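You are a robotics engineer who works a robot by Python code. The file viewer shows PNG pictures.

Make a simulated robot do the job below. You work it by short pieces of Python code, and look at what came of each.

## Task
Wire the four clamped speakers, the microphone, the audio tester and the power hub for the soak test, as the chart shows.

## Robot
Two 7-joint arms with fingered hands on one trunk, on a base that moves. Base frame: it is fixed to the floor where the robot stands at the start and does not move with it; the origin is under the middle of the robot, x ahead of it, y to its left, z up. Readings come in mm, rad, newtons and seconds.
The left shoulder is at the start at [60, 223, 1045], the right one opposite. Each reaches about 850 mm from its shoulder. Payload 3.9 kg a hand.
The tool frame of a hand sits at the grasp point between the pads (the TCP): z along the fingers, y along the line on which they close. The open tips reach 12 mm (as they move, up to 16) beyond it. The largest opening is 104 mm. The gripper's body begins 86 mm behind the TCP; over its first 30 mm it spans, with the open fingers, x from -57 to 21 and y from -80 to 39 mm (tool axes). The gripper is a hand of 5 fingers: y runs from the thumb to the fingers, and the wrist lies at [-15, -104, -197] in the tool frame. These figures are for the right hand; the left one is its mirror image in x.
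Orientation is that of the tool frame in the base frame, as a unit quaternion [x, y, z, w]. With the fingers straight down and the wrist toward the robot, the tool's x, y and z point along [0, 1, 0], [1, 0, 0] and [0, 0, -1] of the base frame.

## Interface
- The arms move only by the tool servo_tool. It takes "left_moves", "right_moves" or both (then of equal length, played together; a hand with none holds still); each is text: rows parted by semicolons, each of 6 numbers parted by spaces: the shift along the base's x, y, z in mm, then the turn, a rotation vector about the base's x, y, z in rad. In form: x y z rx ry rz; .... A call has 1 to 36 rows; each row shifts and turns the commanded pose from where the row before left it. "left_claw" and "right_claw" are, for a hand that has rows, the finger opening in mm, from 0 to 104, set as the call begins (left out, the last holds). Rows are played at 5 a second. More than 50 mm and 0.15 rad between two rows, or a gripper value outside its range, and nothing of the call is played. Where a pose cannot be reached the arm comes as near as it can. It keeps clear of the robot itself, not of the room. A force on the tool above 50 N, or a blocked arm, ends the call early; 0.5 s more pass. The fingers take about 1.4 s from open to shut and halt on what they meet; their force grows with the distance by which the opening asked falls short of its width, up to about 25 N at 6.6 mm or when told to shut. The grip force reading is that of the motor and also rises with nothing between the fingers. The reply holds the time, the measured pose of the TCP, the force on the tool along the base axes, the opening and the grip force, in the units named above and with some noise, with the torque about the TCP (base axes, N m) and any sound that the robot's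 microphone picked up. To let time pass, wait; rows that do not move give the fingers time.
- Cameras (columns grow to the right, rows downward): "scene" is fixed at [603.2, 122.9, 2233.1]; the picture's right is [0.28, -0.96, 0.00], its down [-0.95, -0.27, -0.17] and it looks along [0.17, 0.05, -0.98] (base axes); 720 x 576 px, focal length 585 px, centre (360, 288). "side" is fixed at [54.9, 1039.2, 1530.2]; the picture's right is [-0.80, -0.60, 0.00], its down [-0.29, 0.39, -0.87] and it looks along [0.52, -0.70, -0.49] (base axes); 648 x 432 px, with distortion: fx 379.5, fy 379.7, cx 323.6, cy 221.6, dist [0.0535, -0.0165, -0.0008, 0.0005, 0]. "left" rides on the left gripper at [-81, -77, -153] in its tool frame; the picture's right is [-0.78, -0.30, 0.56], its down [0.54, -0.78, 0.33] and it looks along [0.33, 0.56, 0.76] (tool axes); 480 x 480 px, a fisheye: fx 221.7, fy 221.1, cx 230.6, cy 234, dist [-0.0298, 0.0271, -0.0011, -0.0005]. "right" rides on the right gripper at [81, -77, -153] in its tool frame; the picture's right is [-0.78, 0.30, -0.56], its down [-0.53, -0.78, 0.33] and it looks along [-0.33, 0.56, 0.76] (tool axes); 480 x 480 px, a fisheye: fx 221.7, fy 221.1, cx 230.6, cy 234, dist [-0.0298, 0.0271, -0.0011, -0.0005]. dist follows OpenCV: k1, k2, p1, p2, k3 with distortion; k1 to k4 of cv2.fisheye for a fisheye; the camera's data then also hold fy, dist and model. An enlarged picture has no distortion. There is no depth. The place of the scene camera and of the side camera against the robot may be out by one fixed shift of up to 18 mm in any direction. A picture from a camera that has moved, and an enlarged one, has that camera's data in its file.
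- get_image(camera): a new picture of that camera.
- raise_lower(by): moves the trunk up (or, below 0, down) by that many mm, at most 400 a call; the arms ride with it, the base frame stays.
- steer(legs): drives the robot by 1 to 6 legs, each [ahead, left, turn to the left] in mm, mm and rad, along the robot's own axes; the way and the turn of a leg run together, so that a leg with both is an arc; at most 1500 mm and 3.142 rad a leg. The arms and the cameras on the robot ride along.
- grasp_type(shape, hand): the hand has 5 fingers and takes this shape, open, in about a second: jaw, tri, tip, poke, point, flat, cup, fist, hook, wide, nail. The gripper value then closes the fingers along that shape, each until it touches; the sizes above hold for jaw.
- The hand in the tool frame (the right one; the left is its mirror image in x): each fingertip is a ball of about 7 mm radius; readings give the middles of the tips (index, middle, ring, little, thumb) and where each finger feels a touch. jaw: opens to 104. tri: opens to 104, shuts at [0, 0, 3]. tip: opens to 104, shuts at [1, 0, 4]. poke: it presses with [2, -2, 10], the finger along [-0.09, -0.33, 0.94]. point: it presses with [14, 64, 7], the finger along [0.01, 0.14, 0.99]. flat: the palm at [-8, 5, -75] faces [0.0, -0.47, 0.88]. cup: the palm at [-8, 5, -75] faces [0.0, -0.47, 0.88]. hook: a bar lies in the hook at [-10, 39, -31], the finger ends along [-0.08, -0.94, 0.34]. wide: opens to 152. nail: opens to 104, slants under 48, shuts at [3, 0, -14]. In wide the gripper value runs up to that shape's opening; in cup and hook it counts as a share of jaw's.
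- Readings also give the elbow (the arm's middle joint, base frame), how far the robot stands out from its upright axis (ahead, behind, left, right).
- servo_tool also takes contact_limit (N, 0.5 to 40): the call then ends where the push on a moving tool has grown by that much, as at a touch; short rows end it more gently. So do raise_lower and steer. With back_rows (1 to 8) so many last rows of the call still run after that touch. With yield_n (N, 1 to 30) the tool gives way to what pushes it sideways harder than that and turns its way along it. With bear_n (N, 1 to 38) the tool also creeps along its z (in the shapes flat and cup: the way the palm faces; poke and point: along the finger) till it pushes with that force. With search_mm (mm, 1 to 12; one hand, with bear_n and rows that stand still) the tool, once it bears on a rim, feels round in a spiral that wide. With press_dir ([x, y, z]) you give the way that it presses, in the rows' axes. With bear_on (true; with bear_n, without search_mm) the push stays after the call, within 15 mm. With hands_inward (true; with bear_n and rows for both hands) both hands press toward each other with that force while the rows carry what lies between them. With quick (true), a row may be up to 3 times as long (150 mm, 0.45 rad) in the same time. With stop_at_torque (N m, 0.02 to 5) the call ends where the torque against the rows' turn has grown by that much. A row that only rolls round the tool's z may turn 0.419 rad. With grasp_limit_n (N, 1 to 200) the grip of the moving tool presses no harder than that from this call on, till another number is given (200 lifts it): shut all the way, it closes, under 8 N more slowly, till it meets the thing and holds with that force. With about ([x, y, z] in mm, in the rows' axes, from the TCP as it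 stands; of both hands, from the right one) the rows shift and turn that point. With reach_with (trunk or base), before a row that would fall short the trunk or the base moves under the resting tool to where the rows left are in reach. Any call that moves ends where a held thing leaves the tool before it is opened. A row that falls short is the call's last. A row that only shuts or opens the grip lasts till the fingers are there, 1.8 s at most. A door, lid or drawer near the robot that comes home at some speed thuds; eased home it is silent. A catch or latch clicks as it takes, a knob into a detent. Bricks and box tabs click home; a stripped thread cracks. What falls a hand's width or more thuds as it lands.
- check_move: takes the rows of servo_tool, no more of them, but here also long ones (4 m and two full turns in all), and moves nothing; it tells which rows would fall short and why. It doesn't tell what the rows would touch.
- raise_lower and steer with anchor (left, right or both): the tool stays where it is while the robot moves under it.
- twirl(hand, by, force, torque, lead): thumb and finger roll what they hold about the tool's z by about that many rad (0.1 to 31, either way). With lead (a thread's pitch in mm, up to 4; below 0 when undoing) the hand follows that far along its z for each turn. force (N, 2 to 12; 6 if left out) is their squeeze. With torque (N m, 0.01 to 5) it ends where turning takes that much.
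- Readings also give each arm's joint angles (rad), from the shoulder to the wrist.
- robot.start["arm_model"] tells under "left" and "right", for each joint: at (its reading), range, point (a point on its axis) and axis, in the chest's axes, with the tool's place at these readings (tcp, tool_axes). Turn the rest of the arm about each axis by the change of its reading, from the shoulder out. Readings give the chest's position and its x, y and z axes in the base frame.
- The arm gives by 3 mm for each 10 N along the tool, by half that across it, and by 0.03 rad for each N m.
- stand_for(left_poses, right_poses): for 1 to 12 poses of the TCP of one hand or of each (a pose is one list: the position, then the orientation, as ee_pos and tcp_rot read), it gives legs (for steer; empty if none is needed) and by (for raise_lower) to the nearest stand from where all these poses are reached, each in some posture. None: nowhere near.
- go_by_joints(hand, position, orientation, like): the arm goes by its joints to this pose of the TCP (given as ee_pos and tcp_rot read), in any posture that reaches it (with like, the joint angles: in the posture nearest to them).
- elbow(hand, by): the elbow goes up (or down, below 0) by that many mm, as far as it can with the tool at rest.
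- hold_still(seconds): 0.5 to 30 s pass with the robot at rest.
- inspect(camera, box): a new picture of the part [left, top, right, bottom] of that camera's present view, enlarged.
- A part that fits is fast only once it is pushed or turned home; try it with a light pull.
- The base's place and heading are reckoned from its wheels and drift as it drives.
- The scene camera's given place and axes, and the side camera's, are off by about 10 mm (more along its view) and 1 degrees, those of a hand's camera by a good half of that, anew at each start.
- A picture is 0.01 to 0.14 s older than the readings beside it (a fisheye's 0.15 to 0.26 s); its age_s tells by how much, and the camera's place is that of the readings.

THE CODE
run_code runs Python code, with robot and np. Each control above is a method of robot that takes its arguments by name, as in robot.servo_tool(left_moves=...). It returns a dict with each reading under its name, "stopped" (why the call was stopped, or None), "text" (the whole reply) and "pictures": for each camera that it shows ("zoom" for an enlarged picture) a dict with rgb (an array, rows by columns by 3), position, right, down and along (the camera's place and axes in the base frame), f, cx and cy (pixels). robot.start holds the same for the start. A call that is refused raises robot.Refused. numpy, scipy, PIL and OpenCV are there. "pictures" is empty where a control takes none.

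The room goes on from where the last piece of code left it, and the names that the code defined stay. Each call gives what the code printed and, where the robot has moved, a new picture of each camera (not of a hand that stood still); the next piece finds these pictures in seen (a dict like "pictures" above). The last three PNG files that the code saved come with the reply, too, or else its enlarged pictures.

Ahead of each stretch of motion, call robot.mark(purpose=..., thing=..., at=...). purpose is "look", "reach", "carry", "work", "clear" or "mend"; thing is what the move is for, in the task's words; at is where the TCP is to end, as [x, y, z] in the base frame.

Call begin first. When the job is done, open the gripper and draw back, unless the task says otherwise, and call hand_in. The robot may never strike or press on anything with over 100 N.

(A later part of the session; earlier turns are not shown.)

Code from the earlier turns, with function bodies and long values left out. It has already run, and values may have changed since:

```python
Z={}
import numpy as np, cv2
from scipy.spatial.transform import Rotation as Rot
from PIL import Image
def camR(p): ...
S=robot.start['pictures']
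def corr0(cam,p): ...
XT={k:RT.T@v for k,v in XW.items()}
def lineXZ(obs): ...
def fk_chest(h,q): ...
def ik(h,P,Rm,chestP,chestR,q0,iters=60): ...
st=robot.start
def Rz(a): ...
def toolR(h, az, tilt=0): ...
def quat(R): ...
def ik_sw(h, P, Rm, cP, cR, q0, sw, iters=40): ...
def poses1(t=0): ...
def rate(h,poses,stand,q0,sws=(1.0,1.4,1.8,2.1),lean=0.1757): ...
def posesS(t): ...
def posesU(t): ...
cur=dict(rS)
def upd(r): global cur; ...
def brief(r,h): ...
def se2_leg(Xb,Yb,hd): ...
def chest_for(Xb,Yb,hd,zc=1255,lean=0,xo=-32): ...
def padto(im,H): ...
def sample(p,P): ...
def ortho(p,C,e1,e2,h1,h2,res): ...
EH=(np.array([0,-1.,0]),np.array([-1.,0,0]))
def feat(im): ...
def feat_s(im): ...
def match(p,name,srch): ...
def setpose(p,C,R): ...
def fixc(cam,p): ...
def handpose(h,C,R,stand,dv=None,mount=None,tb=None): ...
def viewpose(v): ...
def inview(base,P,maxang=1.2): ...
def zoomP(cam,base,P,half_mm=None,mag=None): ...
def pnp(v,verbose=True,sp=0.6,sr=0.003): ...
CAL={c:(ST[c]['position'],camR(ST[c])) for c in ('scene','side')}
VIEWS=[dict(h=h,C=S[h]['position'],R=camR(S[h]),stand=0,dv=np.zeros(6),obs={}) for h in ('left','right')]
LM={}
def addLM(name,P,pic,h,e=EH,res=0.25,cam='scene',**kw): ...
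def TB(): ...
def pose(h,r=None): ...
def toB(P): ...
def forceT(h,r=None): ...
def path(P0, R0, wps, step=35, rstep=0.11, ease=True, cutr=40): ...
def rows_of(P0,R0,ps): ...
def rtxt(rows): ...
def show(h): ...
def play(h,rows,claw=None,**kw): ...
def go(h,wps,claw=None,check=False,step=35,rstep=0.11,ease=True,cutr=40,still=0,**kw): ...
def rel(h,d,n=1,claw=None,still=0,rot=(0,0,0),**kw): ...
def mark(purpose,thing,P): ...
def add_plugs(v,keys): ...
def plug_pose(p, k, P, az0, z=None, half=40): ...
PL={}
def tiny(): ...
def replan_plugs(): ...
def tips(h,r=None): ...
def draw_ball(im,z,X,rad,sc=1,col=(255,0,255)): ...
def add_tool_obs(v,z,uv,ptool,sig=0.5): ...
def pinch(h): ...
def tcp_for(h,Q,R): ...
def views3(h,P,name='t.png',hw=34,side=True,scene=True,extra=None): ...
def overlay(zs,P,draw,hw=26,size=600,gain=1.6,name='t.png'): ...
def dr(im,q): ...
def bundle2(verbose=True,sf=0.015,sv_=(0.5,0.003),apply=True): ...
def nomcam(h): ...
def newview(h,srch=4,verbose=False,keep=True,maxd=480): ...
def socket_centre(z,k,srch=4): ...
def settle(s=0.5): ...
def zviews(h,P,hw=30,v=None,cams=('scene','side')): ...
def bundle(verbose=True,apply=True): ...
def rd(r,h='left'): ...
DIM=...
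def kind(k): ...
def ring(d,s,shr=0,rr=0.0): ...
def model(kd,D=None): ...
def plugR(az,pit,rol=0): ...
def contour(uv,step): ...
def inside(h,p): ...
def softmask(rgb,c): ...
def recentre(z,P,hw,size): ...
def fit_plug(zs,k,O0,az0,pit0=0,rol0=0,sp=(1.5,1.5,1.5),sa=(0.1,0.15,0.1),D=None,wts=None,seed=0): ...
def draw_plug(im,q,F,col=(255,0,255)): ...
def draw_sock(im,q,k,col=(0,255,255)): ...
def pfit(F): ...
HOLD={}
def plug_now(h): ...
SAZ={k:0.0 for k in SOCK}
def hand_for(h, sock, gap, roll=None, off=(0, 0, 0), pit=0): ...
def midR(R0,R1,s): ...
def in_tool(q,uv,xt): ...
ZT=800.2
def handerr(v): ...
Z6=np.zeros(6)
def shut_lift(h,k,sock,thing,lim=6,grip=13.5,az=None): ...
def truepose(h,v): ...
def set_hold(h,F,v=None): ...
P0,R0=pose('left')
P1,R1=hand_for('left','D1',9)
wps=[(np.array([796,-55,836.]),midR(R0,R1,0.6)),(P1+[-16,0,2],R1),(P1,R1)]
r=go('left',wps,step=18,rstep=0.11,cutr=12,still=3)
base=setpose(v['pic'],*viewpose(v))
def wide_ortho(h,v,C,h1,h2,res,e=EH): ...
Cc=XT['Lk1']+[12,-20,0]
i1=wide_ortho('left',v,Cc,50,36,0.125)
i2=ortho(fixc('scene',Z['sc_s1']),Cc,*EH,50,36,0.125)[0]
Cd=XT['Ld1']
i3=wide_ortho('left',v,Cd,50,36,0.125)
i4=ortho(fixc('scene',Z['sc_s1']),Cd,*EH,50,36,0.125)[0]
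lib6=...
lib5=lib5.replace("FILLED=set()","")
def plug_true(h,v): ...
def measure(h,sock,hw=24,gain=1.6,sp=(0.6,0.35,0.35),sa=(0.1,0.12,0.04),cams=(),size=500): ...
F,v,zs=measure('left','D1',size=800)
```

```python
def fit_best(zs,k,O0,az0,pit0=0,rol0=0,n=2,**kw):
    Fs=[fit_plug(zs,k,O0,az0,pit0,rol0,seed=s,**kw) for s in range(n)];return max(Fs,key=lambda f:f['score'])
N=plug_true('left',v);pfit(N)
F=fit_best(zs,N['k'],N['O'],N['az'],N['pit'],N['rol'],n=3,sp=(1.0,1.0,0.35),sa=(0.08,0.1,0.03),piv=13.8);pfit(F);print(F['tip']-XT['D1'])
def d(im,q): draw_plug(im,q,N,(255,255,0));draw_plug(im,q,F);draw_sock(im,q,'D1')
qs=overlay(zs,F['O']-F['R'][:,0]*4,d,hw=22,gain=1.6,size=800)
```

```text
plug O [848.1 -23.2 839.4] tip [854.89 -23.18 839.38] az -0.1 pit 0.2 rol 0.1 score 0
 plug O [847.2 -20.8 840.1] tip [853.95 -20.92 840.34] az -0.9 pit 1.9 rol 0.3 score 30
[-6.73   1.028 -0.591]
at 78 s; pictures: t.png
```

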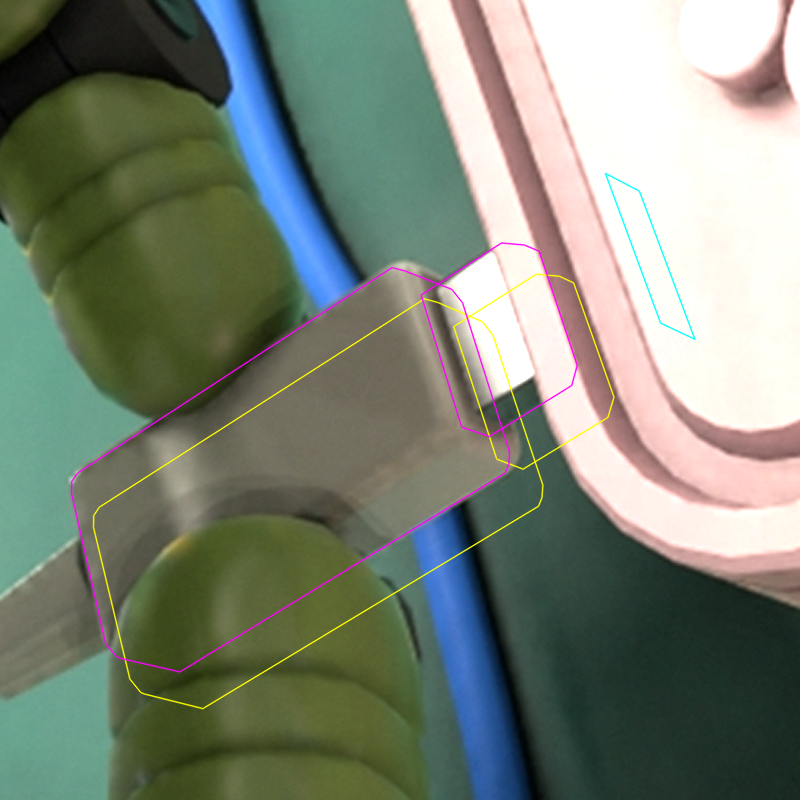

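```python
CT={}
for h in ('left','right'):
    Rt=Rot.from_quat(st[h+'_tcp_rot']).as_matrix();sg=-1 if h=='left' else 1
    CT[h]=(np.array([81.*sg,-77,-153]),camR(S[h])@Rt)
    print(h,Rt.T@(S[h]['position']-st[h+'_ee_pos']),CT[h][1].round(3).tolist())
def truepose(h,v):
    C0,R0=handpose(h,v['C'],v['R'],v['stand']);C1,R1=viewpose(v);D=R1.T@R0
    s=CAL['st'][v['stand']];A=Rz(s[2]);Rt=A@v['R'].T@CT[h][1];P=A@v['C']+[s[0],s[1],0]-Rt@CT[h][0]
    return C1+D@(P-C0),D@Rt
vl=[w for w in VIEWS if len(w['obs'])>10][-1]
Fl=dict(O=np.array([788.3,-118.3,841.0]),R=plugR(*np.radians([-89.0,0.6,-1.4])),k='w1C',D=DIM['C'])
set_hold('left',Fl,vl);print(HOLD['left']['o']);pfit(plug_true('left',v))
print(truepose('left',v)[0],pose('left')[0])
for i in range(2):
    settle();w=newview('left',keep=False);print(truepose('left',w)[0].round(2),pose('left')[0].round(2));pfit(plug_true('left',w))
F,v,zs=measure('left','D1',size=700)
```

```text
left [ -79.634  -76.9   -153.375] [[-0.776, -0.294, 0.558], [0.534, -0.778, 0.332], [0.337, 0.555, 0.76]]
right [  82.2    -76.73  -151.784] [[-0.776, 0.296, -0.557], [-0.535, -0.776, 0.334], [-0.333, 0.558, 0.76]]
[-17.457  -1.558 -11.939]
 plug O [848.1 -21.4 841.2] tip [854.92 -21.4  841.16] az 0.0 pit -0.0 rol 0.0 score 0
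[830.496 -19.643 829.507] [830.093 -20.23  828.9  ]
view n 10 dv [ 1.8  0.5 -0.1  0.4  1.  -1.4] res med 0.07 max 0.20 
[830.61 -19.47 829.59] [830.03 -20.1  828.9 ]
 plug O [848.2 -21.2 841.3] tip [855.03 -21.24 841.25] az 0.0 pit -0.0 rol 0.0 score 0
view n 10 dv [ 1.7  0.4 -0.1  0.5  1.  -1.4] res med 0.07 max 0.20 
[830.52 -19.49 829.53] [830.  -20.2 828.9]
 plug O [848.1 -21.3 841.2] tip [854.94 -21.26 841.19] az 0.0 pit -0.0 rol 0.0 score 0
view n 10 dv [ 1.7  0.4 -0.1  0.5  0.9 -1.5] res med 0.07 max 0.20 
 plug O [848.1 -21.7 842. ] tip [854.85 -21.89 842.32] az -1.6 pit 3.1 rol 0.1 score 35
 moved in hand [-0.1 -0.4  0.8] [-1.6  3.1] tip-socket [-5.83  0.06  1.39] handerr [ 1.3 -0.8 -1.2]
at 79 s; pictures: scene, side, t.png
```

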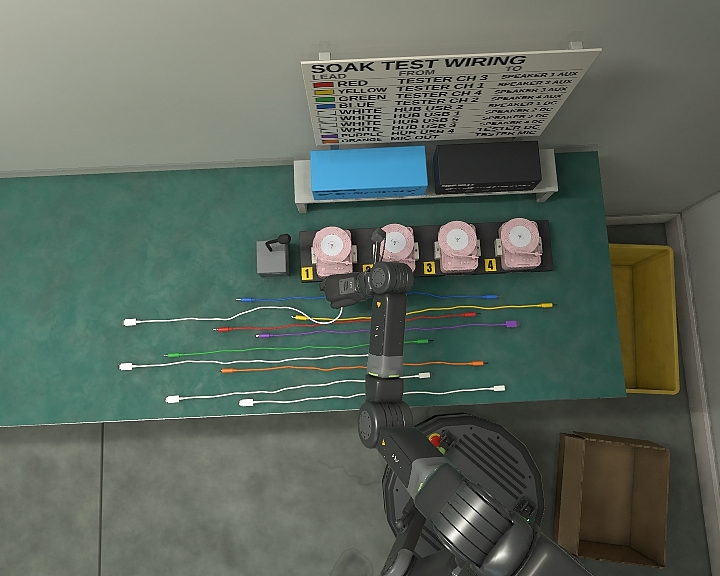

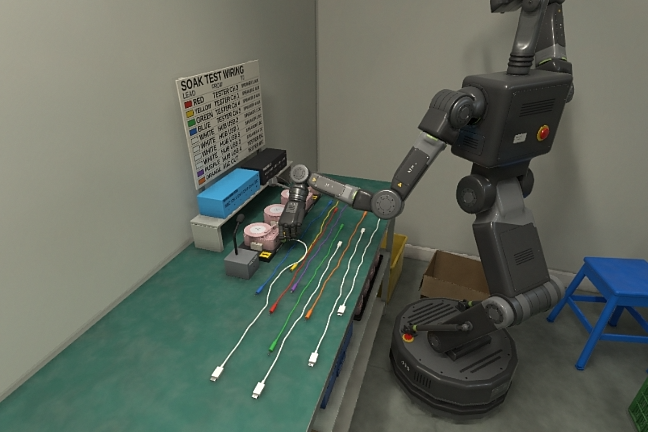

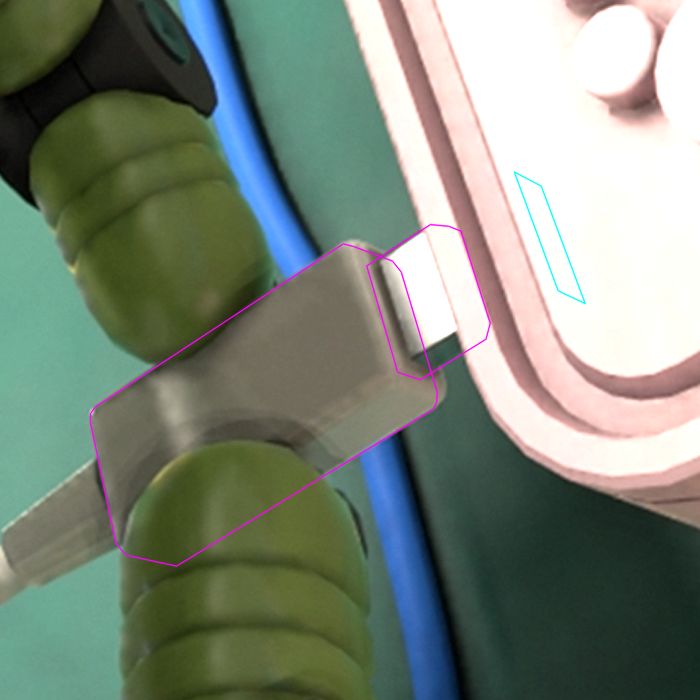

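```python
N=plug_true('left',v)
qs=overlay(zs,N['O']-N['R'][:,0]*8,lambda im,q:draw_plug(im,q,N,(255,255,0)),hw=19,gain=1.7,size=760)
```

```text
at 79 s; pictures: t.png
```

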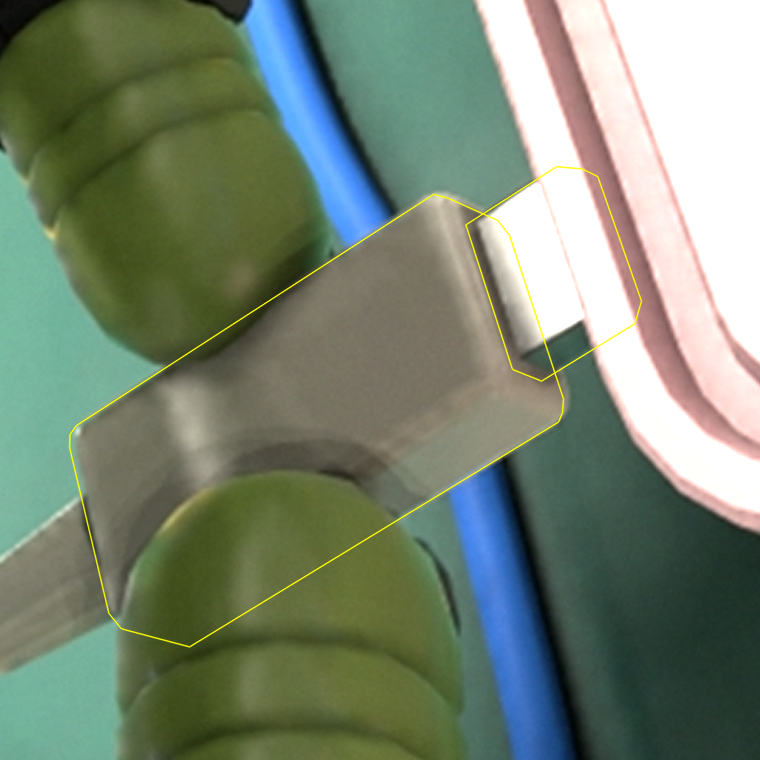

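```python
e=N['tip']-XT['D1'];P00=pose('left')[0];X_home=P00[0]-e[0]+N['D']['ml']
mark('work','white lead 1 into SPEAKER 1 DC',np.r_[X_home,P00[1:]])
A=TB()[0]
rows=[np.r_[A.T@np.array([1.2,-e[1]/2,-e[2]/2]),0,0,0]]*2+[np.r_[A.T@np.array([1.0,0,0]),0,0,0]]*12
r=play('left',rows,contact_limit=4);rd(r);print('to home',X_home-pose('left')[0][0])
settle();show('left');rd(cur);print('to home',X_home-pose('left')[0][0])
w=newview('left',keep=False);N=plug_true('left',w);print(N['tip']-XT['D1'])
_,zs=zviews('left',N['O'],v=w,cams=());qs=overlay(zs,N['O']-N['R'][:,0]*8,lambda im,q:draw_plug(im,q,N,(255,255,0)),hw=22,gain=1.6,size=500)
```

```text
t 82.0 stopped stopped in row 12 (left hand): the force on the tool changed by as much as was asked; the commanded pose now lies on the row's line, as far along as the tool got | left joints allow a turn about the tool's z of: [3.491, -1.396] ; stopped in row 12 (left hand): the force on the tool changed by as much as was asked; the commanded pose now lies on the row's line, as far along as the tool got
 P [837.8 -19.4 828.5] az 0.4 pitch -0.9 roll 1.8 F [-2.1 -0.5  0.7] w 8.9 gf 5.9 margin 0.20 j6 elbow [ 527. -108.  986.]
left_wrist_torque: [-0.03, 0.0, 0.03] left_fingertips: [[-3.4, 10.5, -13.4], [9.9, -2.9, -59.5], [24.9, -5.4, -64.9], [36.7, -5.5, -70.5], [-3.1, -12.9, -16.5]] left_touch: [[-2.4, 4.4, -12.6], -, -, -, [-2.1, -7.0, -13.5]]
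to home 4.701093500333627
 P [837.8 -19.6 828.5] az 0.4 pitch -0.9 roll 1.7 F [-1.7 -0.1  0.7] w 8.9 gf 6.2 margin 0.20 j6 elbow [ 527. -108.  986.]
left_mean force: [-2.09, -0.51, 0.25] left_wrist_torque: [-0.01, -0.04, 0.0] left_fingertips: [[-3.4, 10.5, -13.4], [9.9, -2.9, -59.5], [24.9, -5.4, -64.9], [36.7, -5.5, -70.5], [-3.1, -12.9, -16.5]] left_touch: [[-2.8, 4.5, -13.6], -, -, -, [-1.9, -7.4, -14.7]]
to home 4.763339990490181
view n 11 dv [ 0.5  0.2 -0.1  0.7  0.6 -0.6] res med 0.06 max 0.17 
[ 2.347 -0.067  0.306]
at 82 s; pictures: scene, left, side, t.png
```

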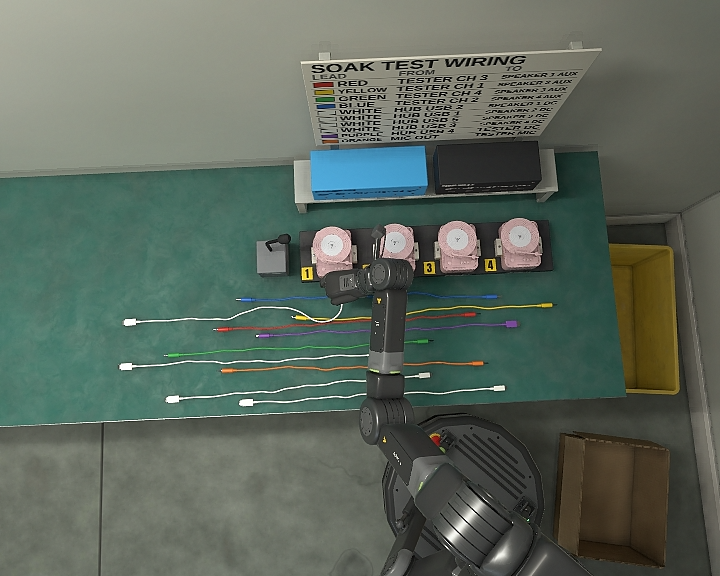

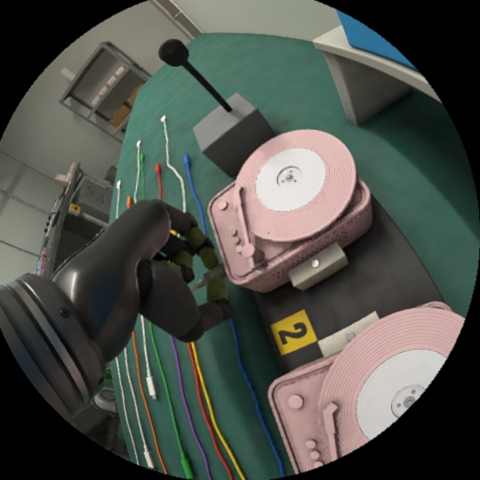

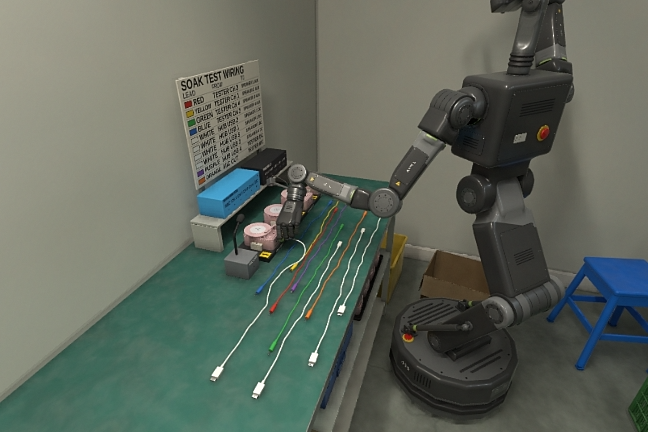

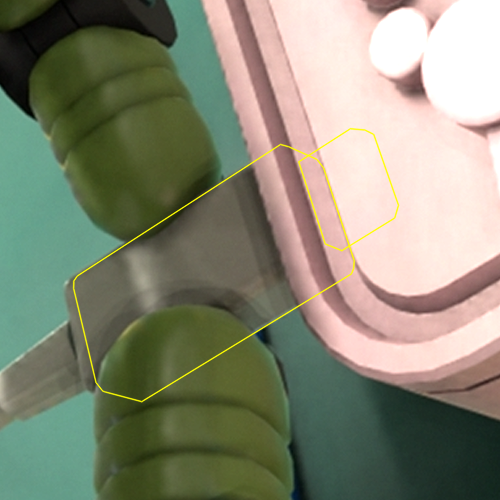

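```python
r=play('left',[Z6]*2,grasp_limit_n=14);rd(r)
r=play('left',[np.r_[A.T@np.array([1.0,0,0]),0,0,0]]*10+[Z6]*2,contact_limit=8);rd(r);print('to home',X_home-pose('left')[0][0])
settle();show('left');rd(cur)
def look_in(h,sock,hw=22,cams=()):
    w=newview(h,keep=False);N=plug_true(h,w);print('pred tip-socket',(N['tip']-XT[sock]).round(2),'of',N['D']['ml'])
    _,zs=zviews(h,N['O'],v=w,cams=cams);overlay(zs,N['O']-N['R'][:,0]*12,lambda im,q:draw_plug(im,q,N,(255,255,0)),hw=hw,gain=1.6,size=500);return w,N,zs
w,N,zs=look_in('left','D1')
```

```text
t 83.2 stopped None | left joints allow a turn about the tool's z of: [3.491, -1.396]
 P [837.5 -20.  829.4] az 0.4 pitch -0.9 roll 1.7 F [-3.   1.2  0.8] w 7.5 gf 14.3 margin 0.20 j6 elbow [ 526. -108.  984.]
left_mean force: [-2.86, -0.36, 0.36] left_wrist_torque: [-0.01, -0.05, -0.01] left_fingertips: [[-5.0, 10.1, -14.3], [9.9, -2.9, -59.5], [24.9, -5.4, -64.9], [36.7, -5.5, -70.5], [-3.3, -11.8, -16.6]] left_touch: [[-2.2, 6.0, -10.7], -, -, -, [-1.0, -5.9, -10.9]]
t 85.8 stopped stopped in row 10 (left hand): the force on the tool changed by as much as was asked; the commanded pose now lies on the row's line, as far along as the tool got | left joints allow a turn about the tool's z of: [3.316, -1.396] ; heard: snap ; stopped in row 10 (left hand): the force on the tool changed by as much as was asked; the commanded pose now lies on the row's line, as far along as the tool got
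 P [842.9 -20.4 827.5] az 0.5 pitch -0.9 roll 1.8 F [-2.7  0.8  0.7] w 6.8 gf 14.1 margin 0.21 j6 elbow [ 530. -110.  986.]
left_wrist_torque: [0.03, -0.02, 0.01] left_fingertips: [[-4.9, 10.6, -12.1], [9.9, -2.9, -59.5], [24.9, -5.4, -64.9], [36.7, -5.5, -70.5], [-3.3, -11.8, -16.6]] left_touch: [[-2.5, 5.8, -12.0], -, -, -, [-1.9, -6.2, -12.0]]
to home -0.33234843105640266
 P [842.7 -20.5 827.6] az 0.5 pitch -0.9 roll 1.7 F [-2.4 -0.2  0. ] w 6.8 gf 14.2 margin 0.21 j6 elbow [ 530. -110.  986.]
left_mean force: [-2.09, -1.19, 0.93] left_wrist_torque: [0.0, -0.05, 0.02] left_fingertips: [[-4.9, 10.6, -12.1], [9.9, -2.9, -59.5], [24.9, -5.4, -64.9], [36.7, -5.5, -70.5], [-3.3, -11.8, -16.6]] left_touch: [[-2.9, 5.7, -11.8], -, -, -, [-1.6, -5.8, -11.2]]
view n 11 dv [ 0.6  1.3 -1.1  0.3  0.5 -0.3] res med 0.06 max 0.17 
pred tip-socket [ 6.79  0.63 -0.03] of 6.8
at 86 s; pictures: scene, left, side, t.png
```

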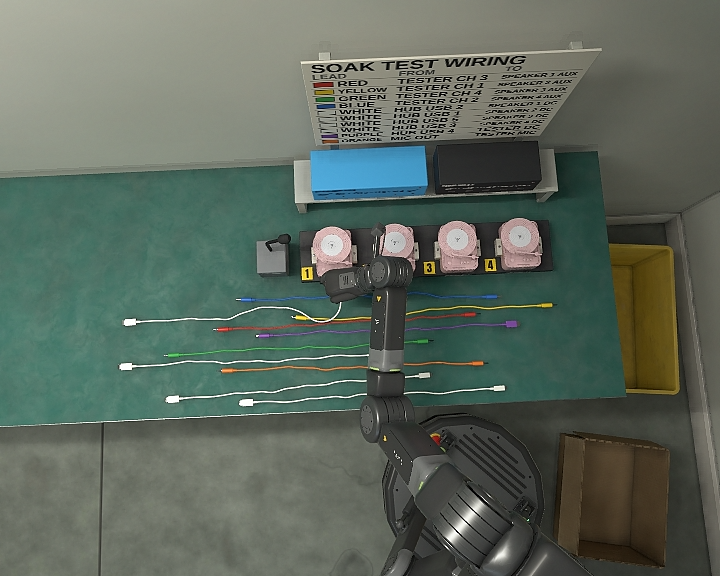

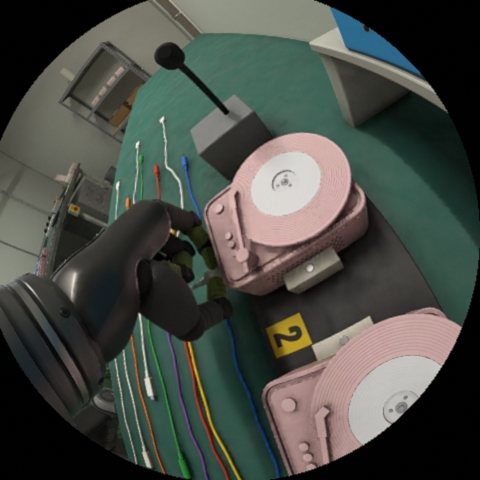

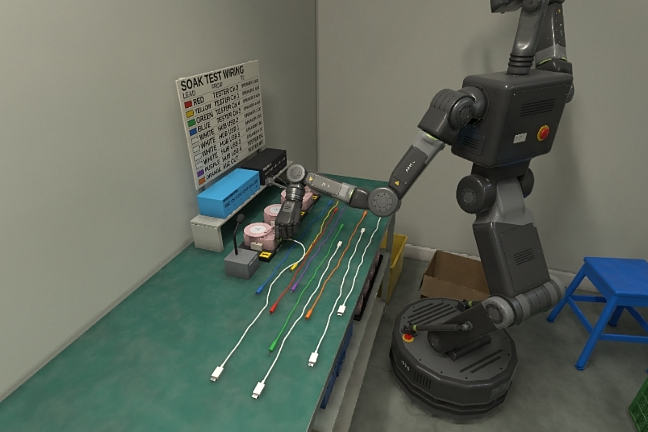

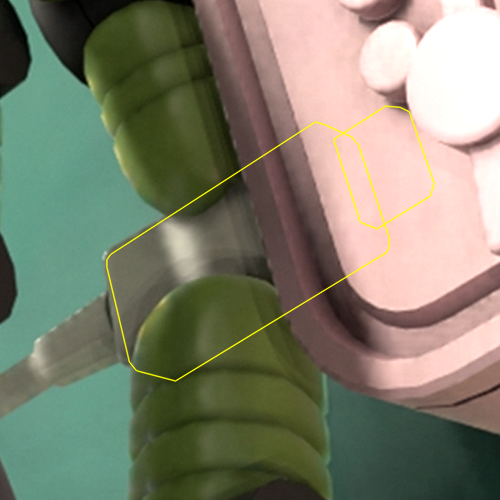

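```python
def pull_test(h,sock,lim=2.5):
    A=TB()[0];a=plugR(SAZ[sock],0)[:,0];x0=pose(h)[0]@a
    r=play(h,[Z6]*5,bear_n=lim,press_dir=(A.T@-a).tolist());rd(r,h)
    d=pose(h)[0]@a-x0;f=forceT(h)@a;print('pull: moved %.1f force %.1f'%(d,f));return d,f
d,f=pull_test('left','D1')
```

```text
t 87.7 stopped None | left joints allow a turn about the tool's z of: [3.491, -1.396]
 P [840.1 -21.  829.4] az 0.4 pitch -0.9 roll 1.7 F [ 3.2 -0.2  0.1] w 6.6 gf 13.9 margin 0.20 j6 elbow [ 530. -108.  986.]
left_mean force: [1.07, -0.46, 0.57] left_wrist_torque: [-0.02, 0.03, -0.05] left_fingertips: [[-5.3, 10.4, -14.1], [9.9, -2.9, -59.5], [24.9, -5.4, -64.9], [36.7, -5.5, -70.5], [-6.4, -12.2, -15.0]] left_touch: [[-5.3, 5.1, -11.6], -, -, -, [-3.9, -6.4, -11.4]]
pull: moved -2.7 force 3.2
at 88 s; pictures: scene, side
```

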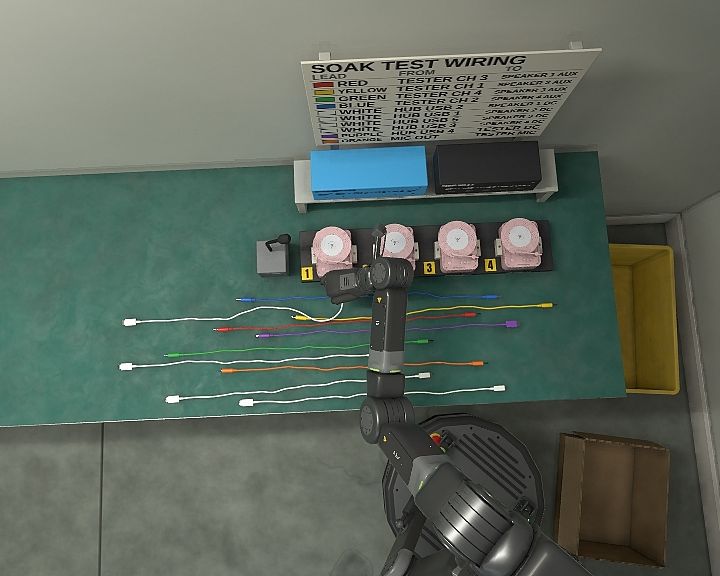

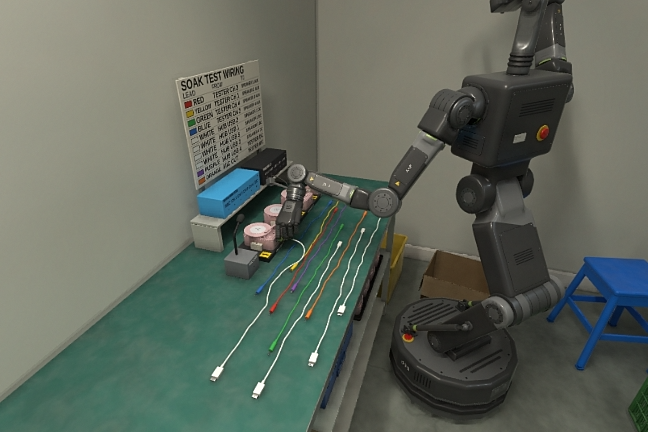

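```python
FILLED=set(['D1'])
PIN={'left':np.array([-2.8,-1.0,-14.]),'right':np.array([2.8,-1.0,-14.])}
WID={'J':9.6,'B':9.6,'C':11.7,'A':15.8}
def release(h,thing,w=None):
    w=WID[kind(HOLD[h]['k'])]+7 if w is None else w
    P,R=pose(h);mark('clear',thing,P+[-12,0,40]);A=TB()[0];a=R[:,0]*(1 if h=='right' else -1)
    return play(h,[np.r_[A.T@a*1.0,0,0,0]]+[Z6],claw=w,grasp_limit_n=6)
def grip_pose(h,O,az,grip=13.5,side=0):
    a=np.array([np.cos(az),np.sin(az),0]);R=toolR(h,az,0);P=tcp_for(h,np.array(O)-a*grip+R[:,1]*side,R);P[2]=ZT-7.5;return P,R
def set_down(h,f=4,n=5):
    dn_=(TB()[0].T@[0,0,-1]).tolist();r=play(h,[Z6]*n,bear_n=f,press_dir=dn_,bear_on=True);rd(r,h);return pose(h)[0][2]
def spread(h,Pn,Rp,w,wide=36):
    dn_=(TB()[0].T@[0,0,-1]).tolist()
    play(h,[Z6]*3,claw=wide,bear_n=2.5,press_dir=dn_);play(h,[np.r_[0,0,7,0,0,0]])
    go(h,[(Pn+[0,0,5],Rp)],claw=w,still=2);return set_down(h,n=7)
def seat_check(keys,name='t2.png'):
    tl=[]
    for k in keys:
        for c in ('scene','side'):
            z=fixc(c,zoomP(c,fixc(c,S[c]),XT[k],mag=6));q=recentre(z,XT[k]+[-12,0,0],28,300);im=np.clip(q['rgb']*1.2,0,255).astype(np.uint8);draw_sock(im,q,k)
            cv2.putText(im,k,(3,14),0,0.5,(255,255,0),1);tl.append(im)
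    Image.fromarray(np.hstack(tl)).save(name)
release('left','white lead 1')
C,az=PL['w2C'];O=C+np.array([np.cos(az),np.sin(az),0])*12.6;Pn,Rp=grip_pose('left',O,az)
P0,R0=pose('left');mark('reach','white lead 2, USB-C plug',Pn)
r=go('left',[(P0+[-8,0,30],R0),(P0+[-70,-25,45],midR(R0,Rp,0.4)),(Pn+[0,0,45],Rp),(Pn+[0,0,18],Rp)],step=25,rstep=0.13,cutr=18,still=3)
seat_check(['D1'])
v,zs=zviews('left',O,cams=('side',))
F=fit_best(zs,'w2C',np.r_[O[:2],804],az,sa=(0.05,0.02,0.02));pfit(F);print(O,handerr(v))
qs=overlay(zs,F['O']+[0,8,0],lambda im,q:draw_plug(im,q,F),hw=30,gain=1.2,size=400)
```

```text
t 89.3 stopped None | left joints allow a turn about the tool's z of: [3.491, -1.396]
 P [839.  -20.4 828.3] az 0.5 pitch -1.0 roll 1.7 F [ 0.2 -1.3 -0.1] w 18.7 gf 0.1 margin 0.20 j6 elbow [ 527. -107.  986.]
t 93.4 stopped None | left joints allow a turn about the tool's z of: [4.014, -4.538]
 P [671.4 -93.2 812. ] az -90.0 pitch 0.3 roll 0.0 F [-0.3 -0.1 -0.4] w 18.7 gf 0.1 margin 0.26 j1 elbow [ 285.   10. 1050.]
view n 33 dv [ 0.4  0.6  2.   0.6  1.5 -0.5] res med 0.14 max 0.53 
 plug O [ 671.8 -110.5  804.9] tip [ 671.76 -117.25  804.85] az -90.0 pit -0.2 rol -0.5 score 83
[ 672.546 -110.06   804.7  ] [ 0.527  0.47  -2.126]
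at 93 s; pictures: scene, left, side, t2.png, t.png
```

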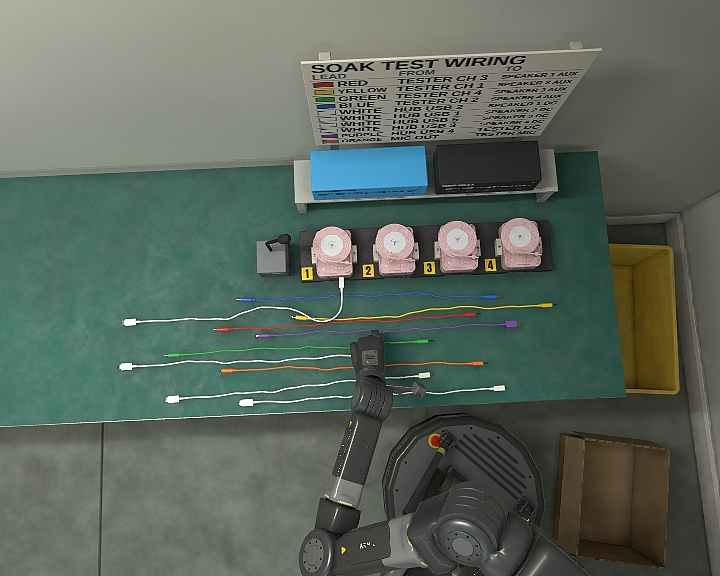

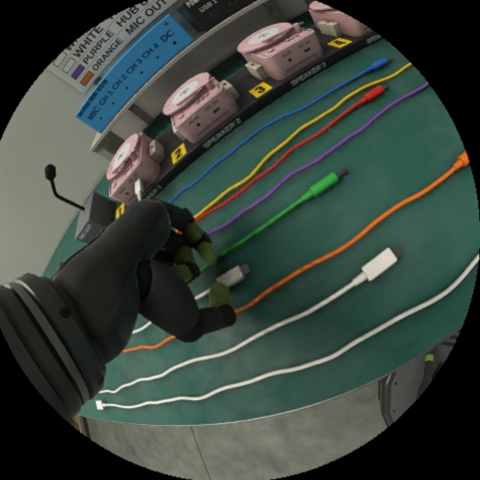

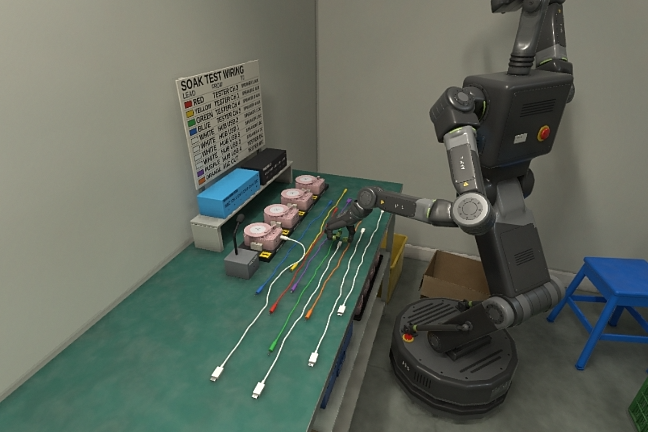

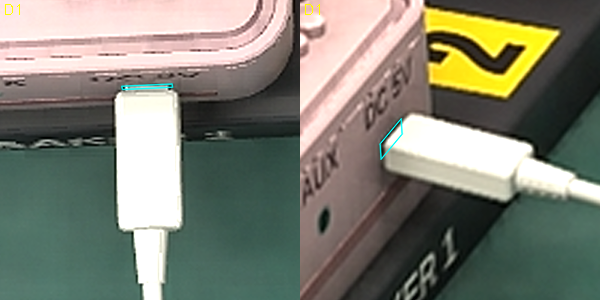

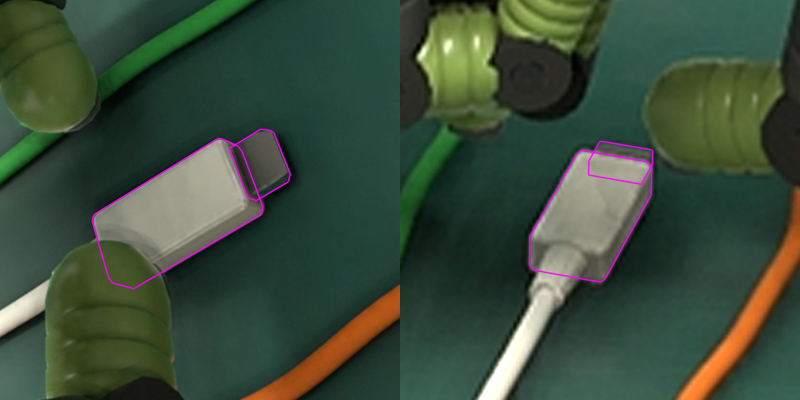

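```python
def seated(k,sock):
    zs=[fixc(c,zoomP(c,fixc(c,S[c]),XT[sock],mag=6)) for c in ('scene','side')]
    G=fit_best(zs,k,XT[sock]+[-0.7,0,0],SAZ[sock],sp=(1,0.4,0.4),sa=(0.02,0.02,0.02),n=1);print(sock,'shoulder-socket',(G['O']-XT[sock]).round(2),'score %.0f'%G['score']);return G,zs
seated('w1C','D1')
def shut_lift(h,k,sock,thing,lim=6,grip=13.5,lift=(3,6,8,8,8,4),cams=('side',)):
    dn_=(TB()[0].T@[0,0,-1]).tolist()
    r=play(h,[Z6]*6,claw=0,grasp_limit_n=lim,bear_n=3,press_dir=dn_);rd(r,h)
    mark('carry',thing,XT[sock]+[-15,0,-12])
    r=play(h,[np.r_[0,0,z,0,0,0] for z in tuple(lift)+(0,0,0)]);rd(r,h)
    return hold_fit(h,k,grip,cams)
def hold_fit(h,k,grip=13.5,cams=('side',)):
    v=newview(h);P,R=truepose(h,v);xi=R[:,0]*(1 if h=='right' else -1);az=np.arctan2(xi[1],xi[0])
    O=P+xi*(grip+3.8)+R@[0,-1.6,-12]
    v,zs=zviews(h,O,cams=cams,v=v);F=fit_best(zs,k,O,az,sp=(1.2,1.2,0.8),sa=(0.07,0.04,0.06),piv=grip);pfit(F)
    set_hold(h,F,v);HOLD[h]['pic']=zs[0];print(' hold',HOLD[h]['o'].round(1),np.degrees([F['az']-az,F['pit'],F['rol']]).round(1))
    overlay(zs,F['O']-xi*6,lambda im,q:draw_plug(im,q,F),hw=24,gain=1.5,size=400);return F
def pick(h,F,v,sock,thing,grip=13.5,side=0,w=None,zok=793.5,wide=36):
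    k=F['k'];w=WID[kind(k)]+6 if w is None else w;he=handerr(v)*[1,1,0] if v is not None else 0
    Pn,Rp=grip_pose(h,F['O']-he,F['az'],grip,side)
    hgt=pose(h)[0][2]-Pn[2]
    r=go(h,([(Pn+[0,0,13],Rp)] if hgt>15 else [])+[(Pn+[0,0,3.5],Rp)],claw=w if abs(w-cur[h+'_gripper_width'])>3.2 else None,step=4,cutr=4,contact_limit=4)
    z=set_down(h,n=6)
    if zok<z<zok+4.2: z=spread(h,Pn,Rp,w,wide)
    if z>zok: print('NOT DOWN',z);return None
    return shut_lift(h,k,sock,thing,grip=grip)
F=pick('left',F,v,'D2','white lead 2 to SPEAKER 2 DC')
```

```text
D1 shoulder-socket [-1.32  0.16 -0.02] score 90
t 95.3 stopped None | left joints allow a turn about the tool's z of: [0.524, -4.538]
 P [672.7 -94.6 795.5] az -89.9 pitch 0.3 roll 0.0 F [-0.3 -0.4  1.2] w 18.7 gf 0.1 margin 0.28 j1 elbow [ 285.    4. 1040.]
t 96.6 stopped None | left joints allow a turn about the tool's z of: [0.524, -4.538]
 P [673.6 -95.1 793. ] az -89.9 pitch 0.3 roll 0.1 F [0.2 0.2 3.1] w 18.9 gf 0.0 margin 0.29 j1 elbow [ 282.    4. 1042.]
left_mean force: [0.46, 0.32, 2.15] left_wrist_torque: [0.0, -0.06, 0.0] left_fingertips: [[-2.7, 16.6, -13.7], [8.3, -4.7, -47.8], [24.6, -6.9, -55.4], [35.9, -7.2, -62.2], [-2.2, -16.4, -14.9]] left_touch: [[-7.1, 12.1, -6.9], -, -, -, [-3.1, -16.8, -6.7]]
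t 99.1 stopped None | left joints allow a turn about the tool's z of: [0.524, -4.538]
 P [674.1 -95.  793.4] az -89.9 pitch 0.3 roll 0.1 F [ 2.4 -0.1  2.7] w 8.6 gf 5.6 margin 0.29 j1 elbow [ 282.    4. 1042.]
left_mean force: [1.96, 0.6, 3.2] left_wrist_torque: [0.0, -0.02, 0.0] left_fingertips: [[-3.8, 10.5, -13.0], [8.3, -2.2, -55.8], [25.3, -7.1, -63.4], [36.2, -7.5, -68.2], [-3.2, -12.2, -15.7]] left_touch: [[-3.8, 7.7, -11.6], -, -, -, [-2.6, -5.5, -12.4]]
t 101.0 stopped None | left joints allow a turn about the tool's z of: [4.014, -4.538]
 P [674.1 -94.7 829.3] az -89.9 pitch 0.3 roll 0.0 F [-0.1 -0.4  0.5] w 7.9 gf 5.6 margin 0.24 j1 elbow [ 284.   17. 1053.]
left_mean force: [0.01, -0.08, -0.19] left_wrist_torque: [-0.01, -0.01, 0.03] left_fingertips: [[-4.3, 10.3, -13.1], [7.9, -3.0, -58.8], [24.8, -5.1, -64.8], [36.9, -5.0, -71.2], [-2.8, -13.2, -16.3]] left_touch: [[-2.3, 5.5, -12.2], -, -, -, [-2.0, -7.3, -14.1]]
view n 35 dv [-0.2 -0.2  2.   0.   1.3 -1.8] res med 0.15 max 0.52 
 plug O [ 671.8 -110.7  843. ] tip [ 671.62 -117.45  843.32] az -91.3 pit 2.6 rol -1.0 score 46
 hold [-15.8  -2.2 -12.4] [-1.3  2.6 -1. ]
at 101 s; pictures: scene, left, side, t.png
```

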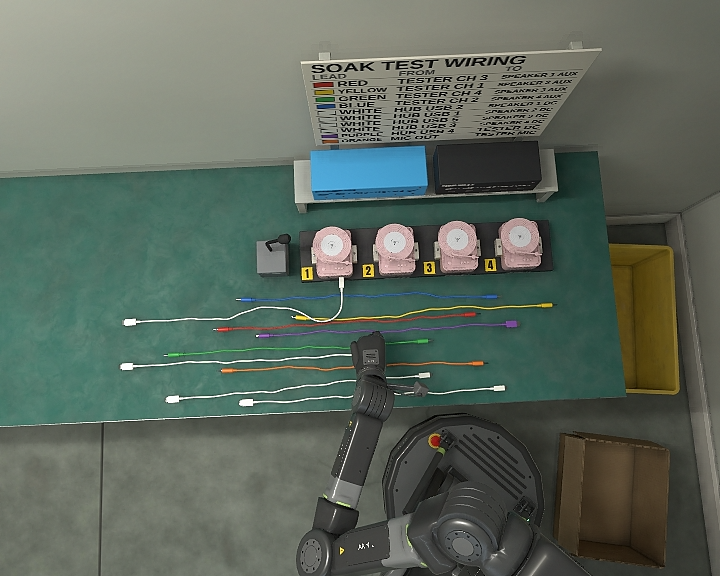

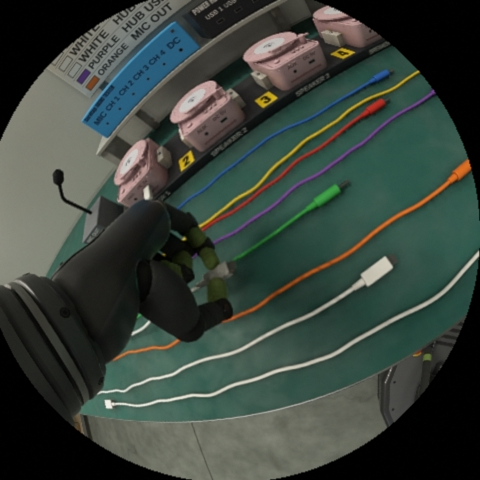

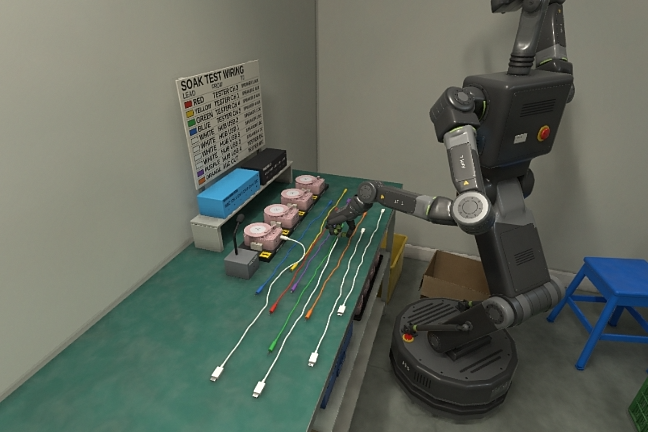

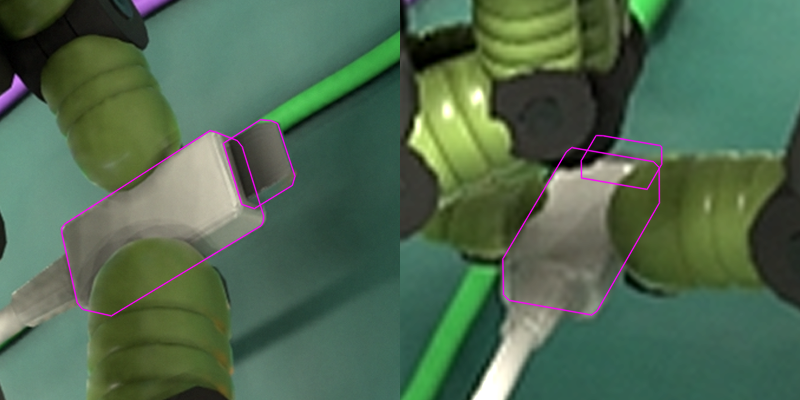

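```python
z=HOLD['left']['pic'];v=VIEWS[-1];_,zs=zviews('left',F['O'],v=v,cams=('side',))
F0=fit_best(zs,'w2C',F['O'],F['az'],0,0,sp=(1.2,1.2,0.8),sa=(0.07,0.001,0.03),piv=13.5);pfit(F0)
def d(im,q): draw_plug(im,q,F0,(255,255,0));draw_plug(im,q,F)
qs=overlay(zs,F['O']+[0,9,0],d,hw=19,gain=1.5,size=850)
```

```text
plug O [ 672.2 -110.5  842. ] tip [ 672.18 -117.34  841.98] az -90.2 pit -0.0 rol -0.9 score 43
at 101 s; pictures: t.png
```

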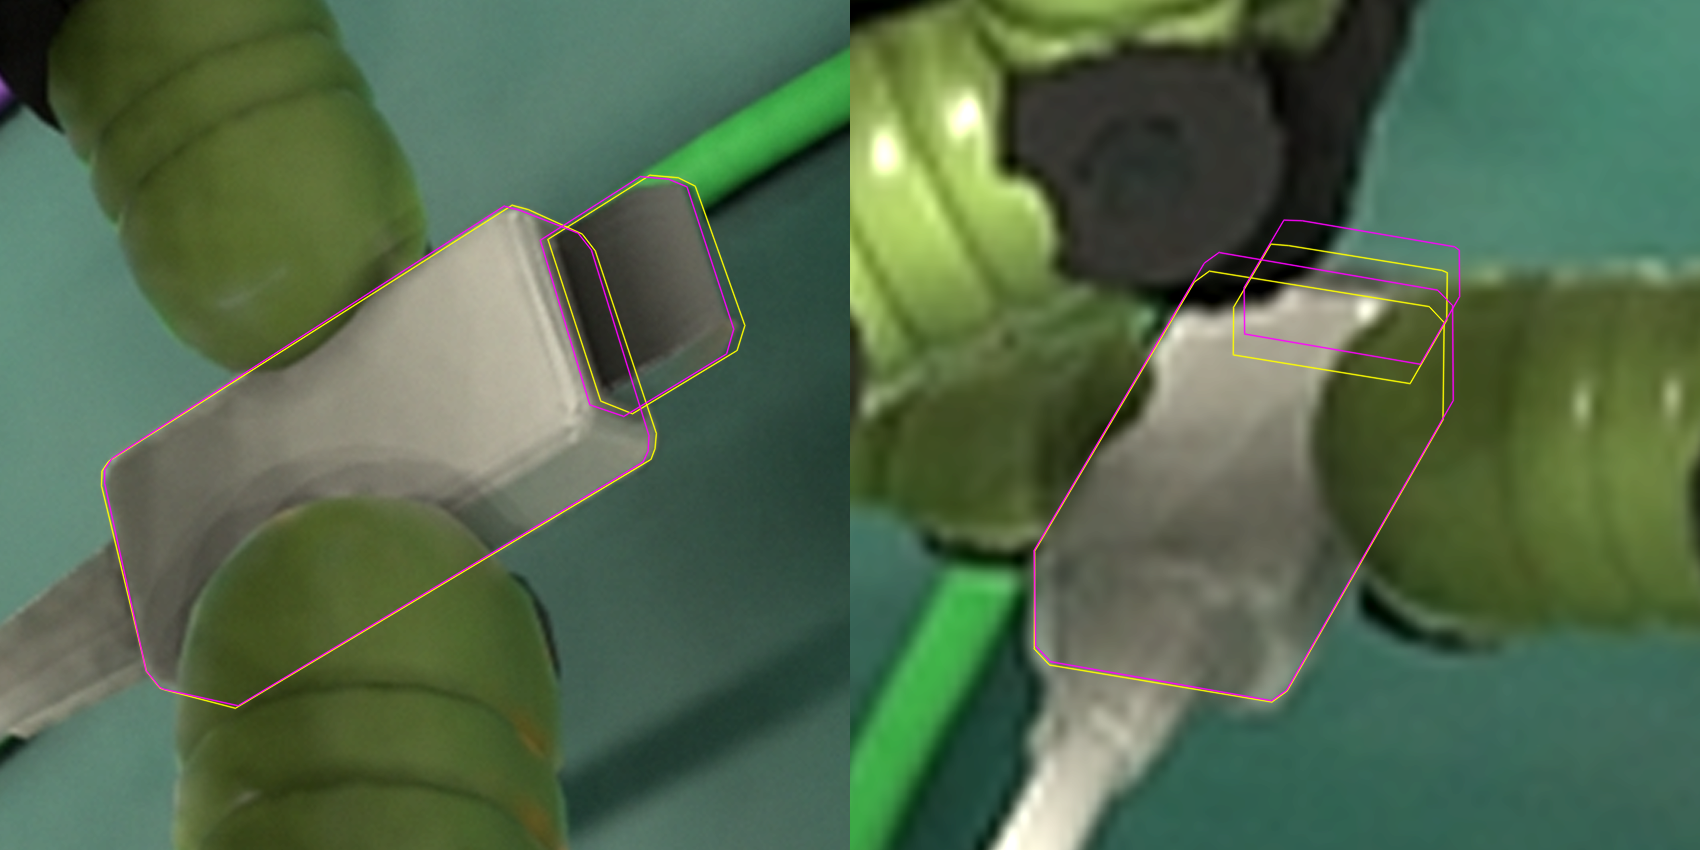

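```python
def measure(h,sock,hw=22,gain=1.6,sp=(0.5,0.5,0.15),sa=(0.05,0.015,0.02),cams=(),size=500):
    v=newview(h,keep=False);N=plug_true(h,v);v,zs=zviews(h,N['O'],cams=cams,v=v)
    F=fit_best(zs,N['k'],N['O'],N['az'],N['pit'],N['rol'],sp=sp,sa=sa,D=N['D'],piv=abs(HOLD[h]['o'][0])-3.5);pfit(F)
    print(' moved in hand',(F['tip']-N['tip']).round(1),np.degrees([F['az']-N['az'],F['pit']-N['pit']]).round(1),'tip-socket',(F['tip']-XT[sock]).round(2),'handerr',handerr(v).round(1))
    def d(im,q): draw_plug(im,q,N,(255,255,0));draw_plug(im,q,F);draw_sock(im,q,sock)
    overlay(zs,F['O']-F['R'][:,0]*6,d,hw=hw,gain=gain,size=size);return F,v,zs,N
def feed(h,sock,F,lim=4,past=3.5):
    A=TB()[0];a=plugR(SAZ[sock],0)[:,0];e=F['tip']-XT[sock];gap=-(e@a);lat=e+a*gap
    P00=pose(h)[0];HOLD[h]['home']=P00@a+gap+F['D']['ml']
    mark('work',HOLD[h].get('thing','plug'),P00+a*(gap+F['D']['ml']))
    d1=max(gap-2.5,0.5);n1=max(2,int(np.ceil(d1/2.5)))
    rows=[np.r_[A.T@(a*d1-lat)/n1,0,0,0]]*n1+[np.r_[A.T@a,0,0,0]]*int(round(gap-d1+past+1))
    r=play(h,rows,contact_limit=lim);rd(r,h);print('depth by hand %.1f'%(pose(h)[0]@a-HOLD[h]['home']+F['D']['ml']));return r
def home(h,sock,lim=8,grip=14,extra=5):
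    A=TB()[0];a=plugR(SAZ[sock],0)[:,0];left=HOLD[h]['home']-pose(h)[0]@a
    r=play(h,[Z6]+[np.r_[A.T@a,0,0,0]]*int(round(left+extra))+[Z6]*2,contact_limit=lim,grasp_limit_n=grip);rd(r,h)
    print('to home %.1f'%(HOLD[h]['home']-pose(h)[0]@a));return 'snap' in r['text'] or 'click' in r['text']
Fm=dict(F0);Fm['O']=F0['O']*0.6+F['O']*0.4;Fm['R']=plugR(np.radians(-90.6),np.radians(1.0),np.radians(-0.9))
pic=HOLD['left']['pic'];set_hold('left',Fm,v);HOLD['left']['thing']='white lead 2 into SPEAKER 2 DC'
P0,R0=pose('left');P1,R1=hand_for('left','D2',8)
wps=[(np.array([745,-150,845.]),midR(R0,R1,0.6)),(P1+[-22,0,3],R1),(P1,R1)]
r=go('left',wps,step=20,rstep=0.12,cutr=15,still=4);rd(r)
F,v,zs,N=measure('left','D2')
```

```text
t 106.0 stopped None | left joints allow a turn about the tool's z of: [4.887, -1.92]
 P [ 830.4 -169.6  829.4] az 0.3 pitch -0.8 roll 0.6 F [ 0.6 -0.3  0.1] w 7.9 gf 5.6 margin 0.12 j6 elbow [ 522. -241.  957.]
left_mean force: [0.2, -0.21, -0.21] left_wrist_torque: [-0.02, 0.01, -0.01] left_fingertips: [[-4.3, 10.3, -13.1], [7.9, -3.0, -58.8], [24.8, -5.1, -64.8], [36.9, -5.0, -71.2], [-3.4, -12.1, -16.3]] left_touch: [[-2.5, 4.9, -10.8], -, -, -, [-3.3, -6.5, -13.7]]
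view n 16 dv [ 1.5  2.7 -1.1 -0.1  1.4  0.4] res med 0.06 max 0.13 
 plug O [ 846.4 -172.9  840.8] tip [ 853.16 -173.07  840.86] az -1.3 pit 0.6 rol -1.0 score 28
 moved in hand [ 0.3 -0.6  0.1] [-0.8  0.6] tip-socket [-7.42 -1.27 -0.06] handerr [ 0.2 -3.3 -1.1]
at 106 s; pictures: scene, left, side, t.png
```

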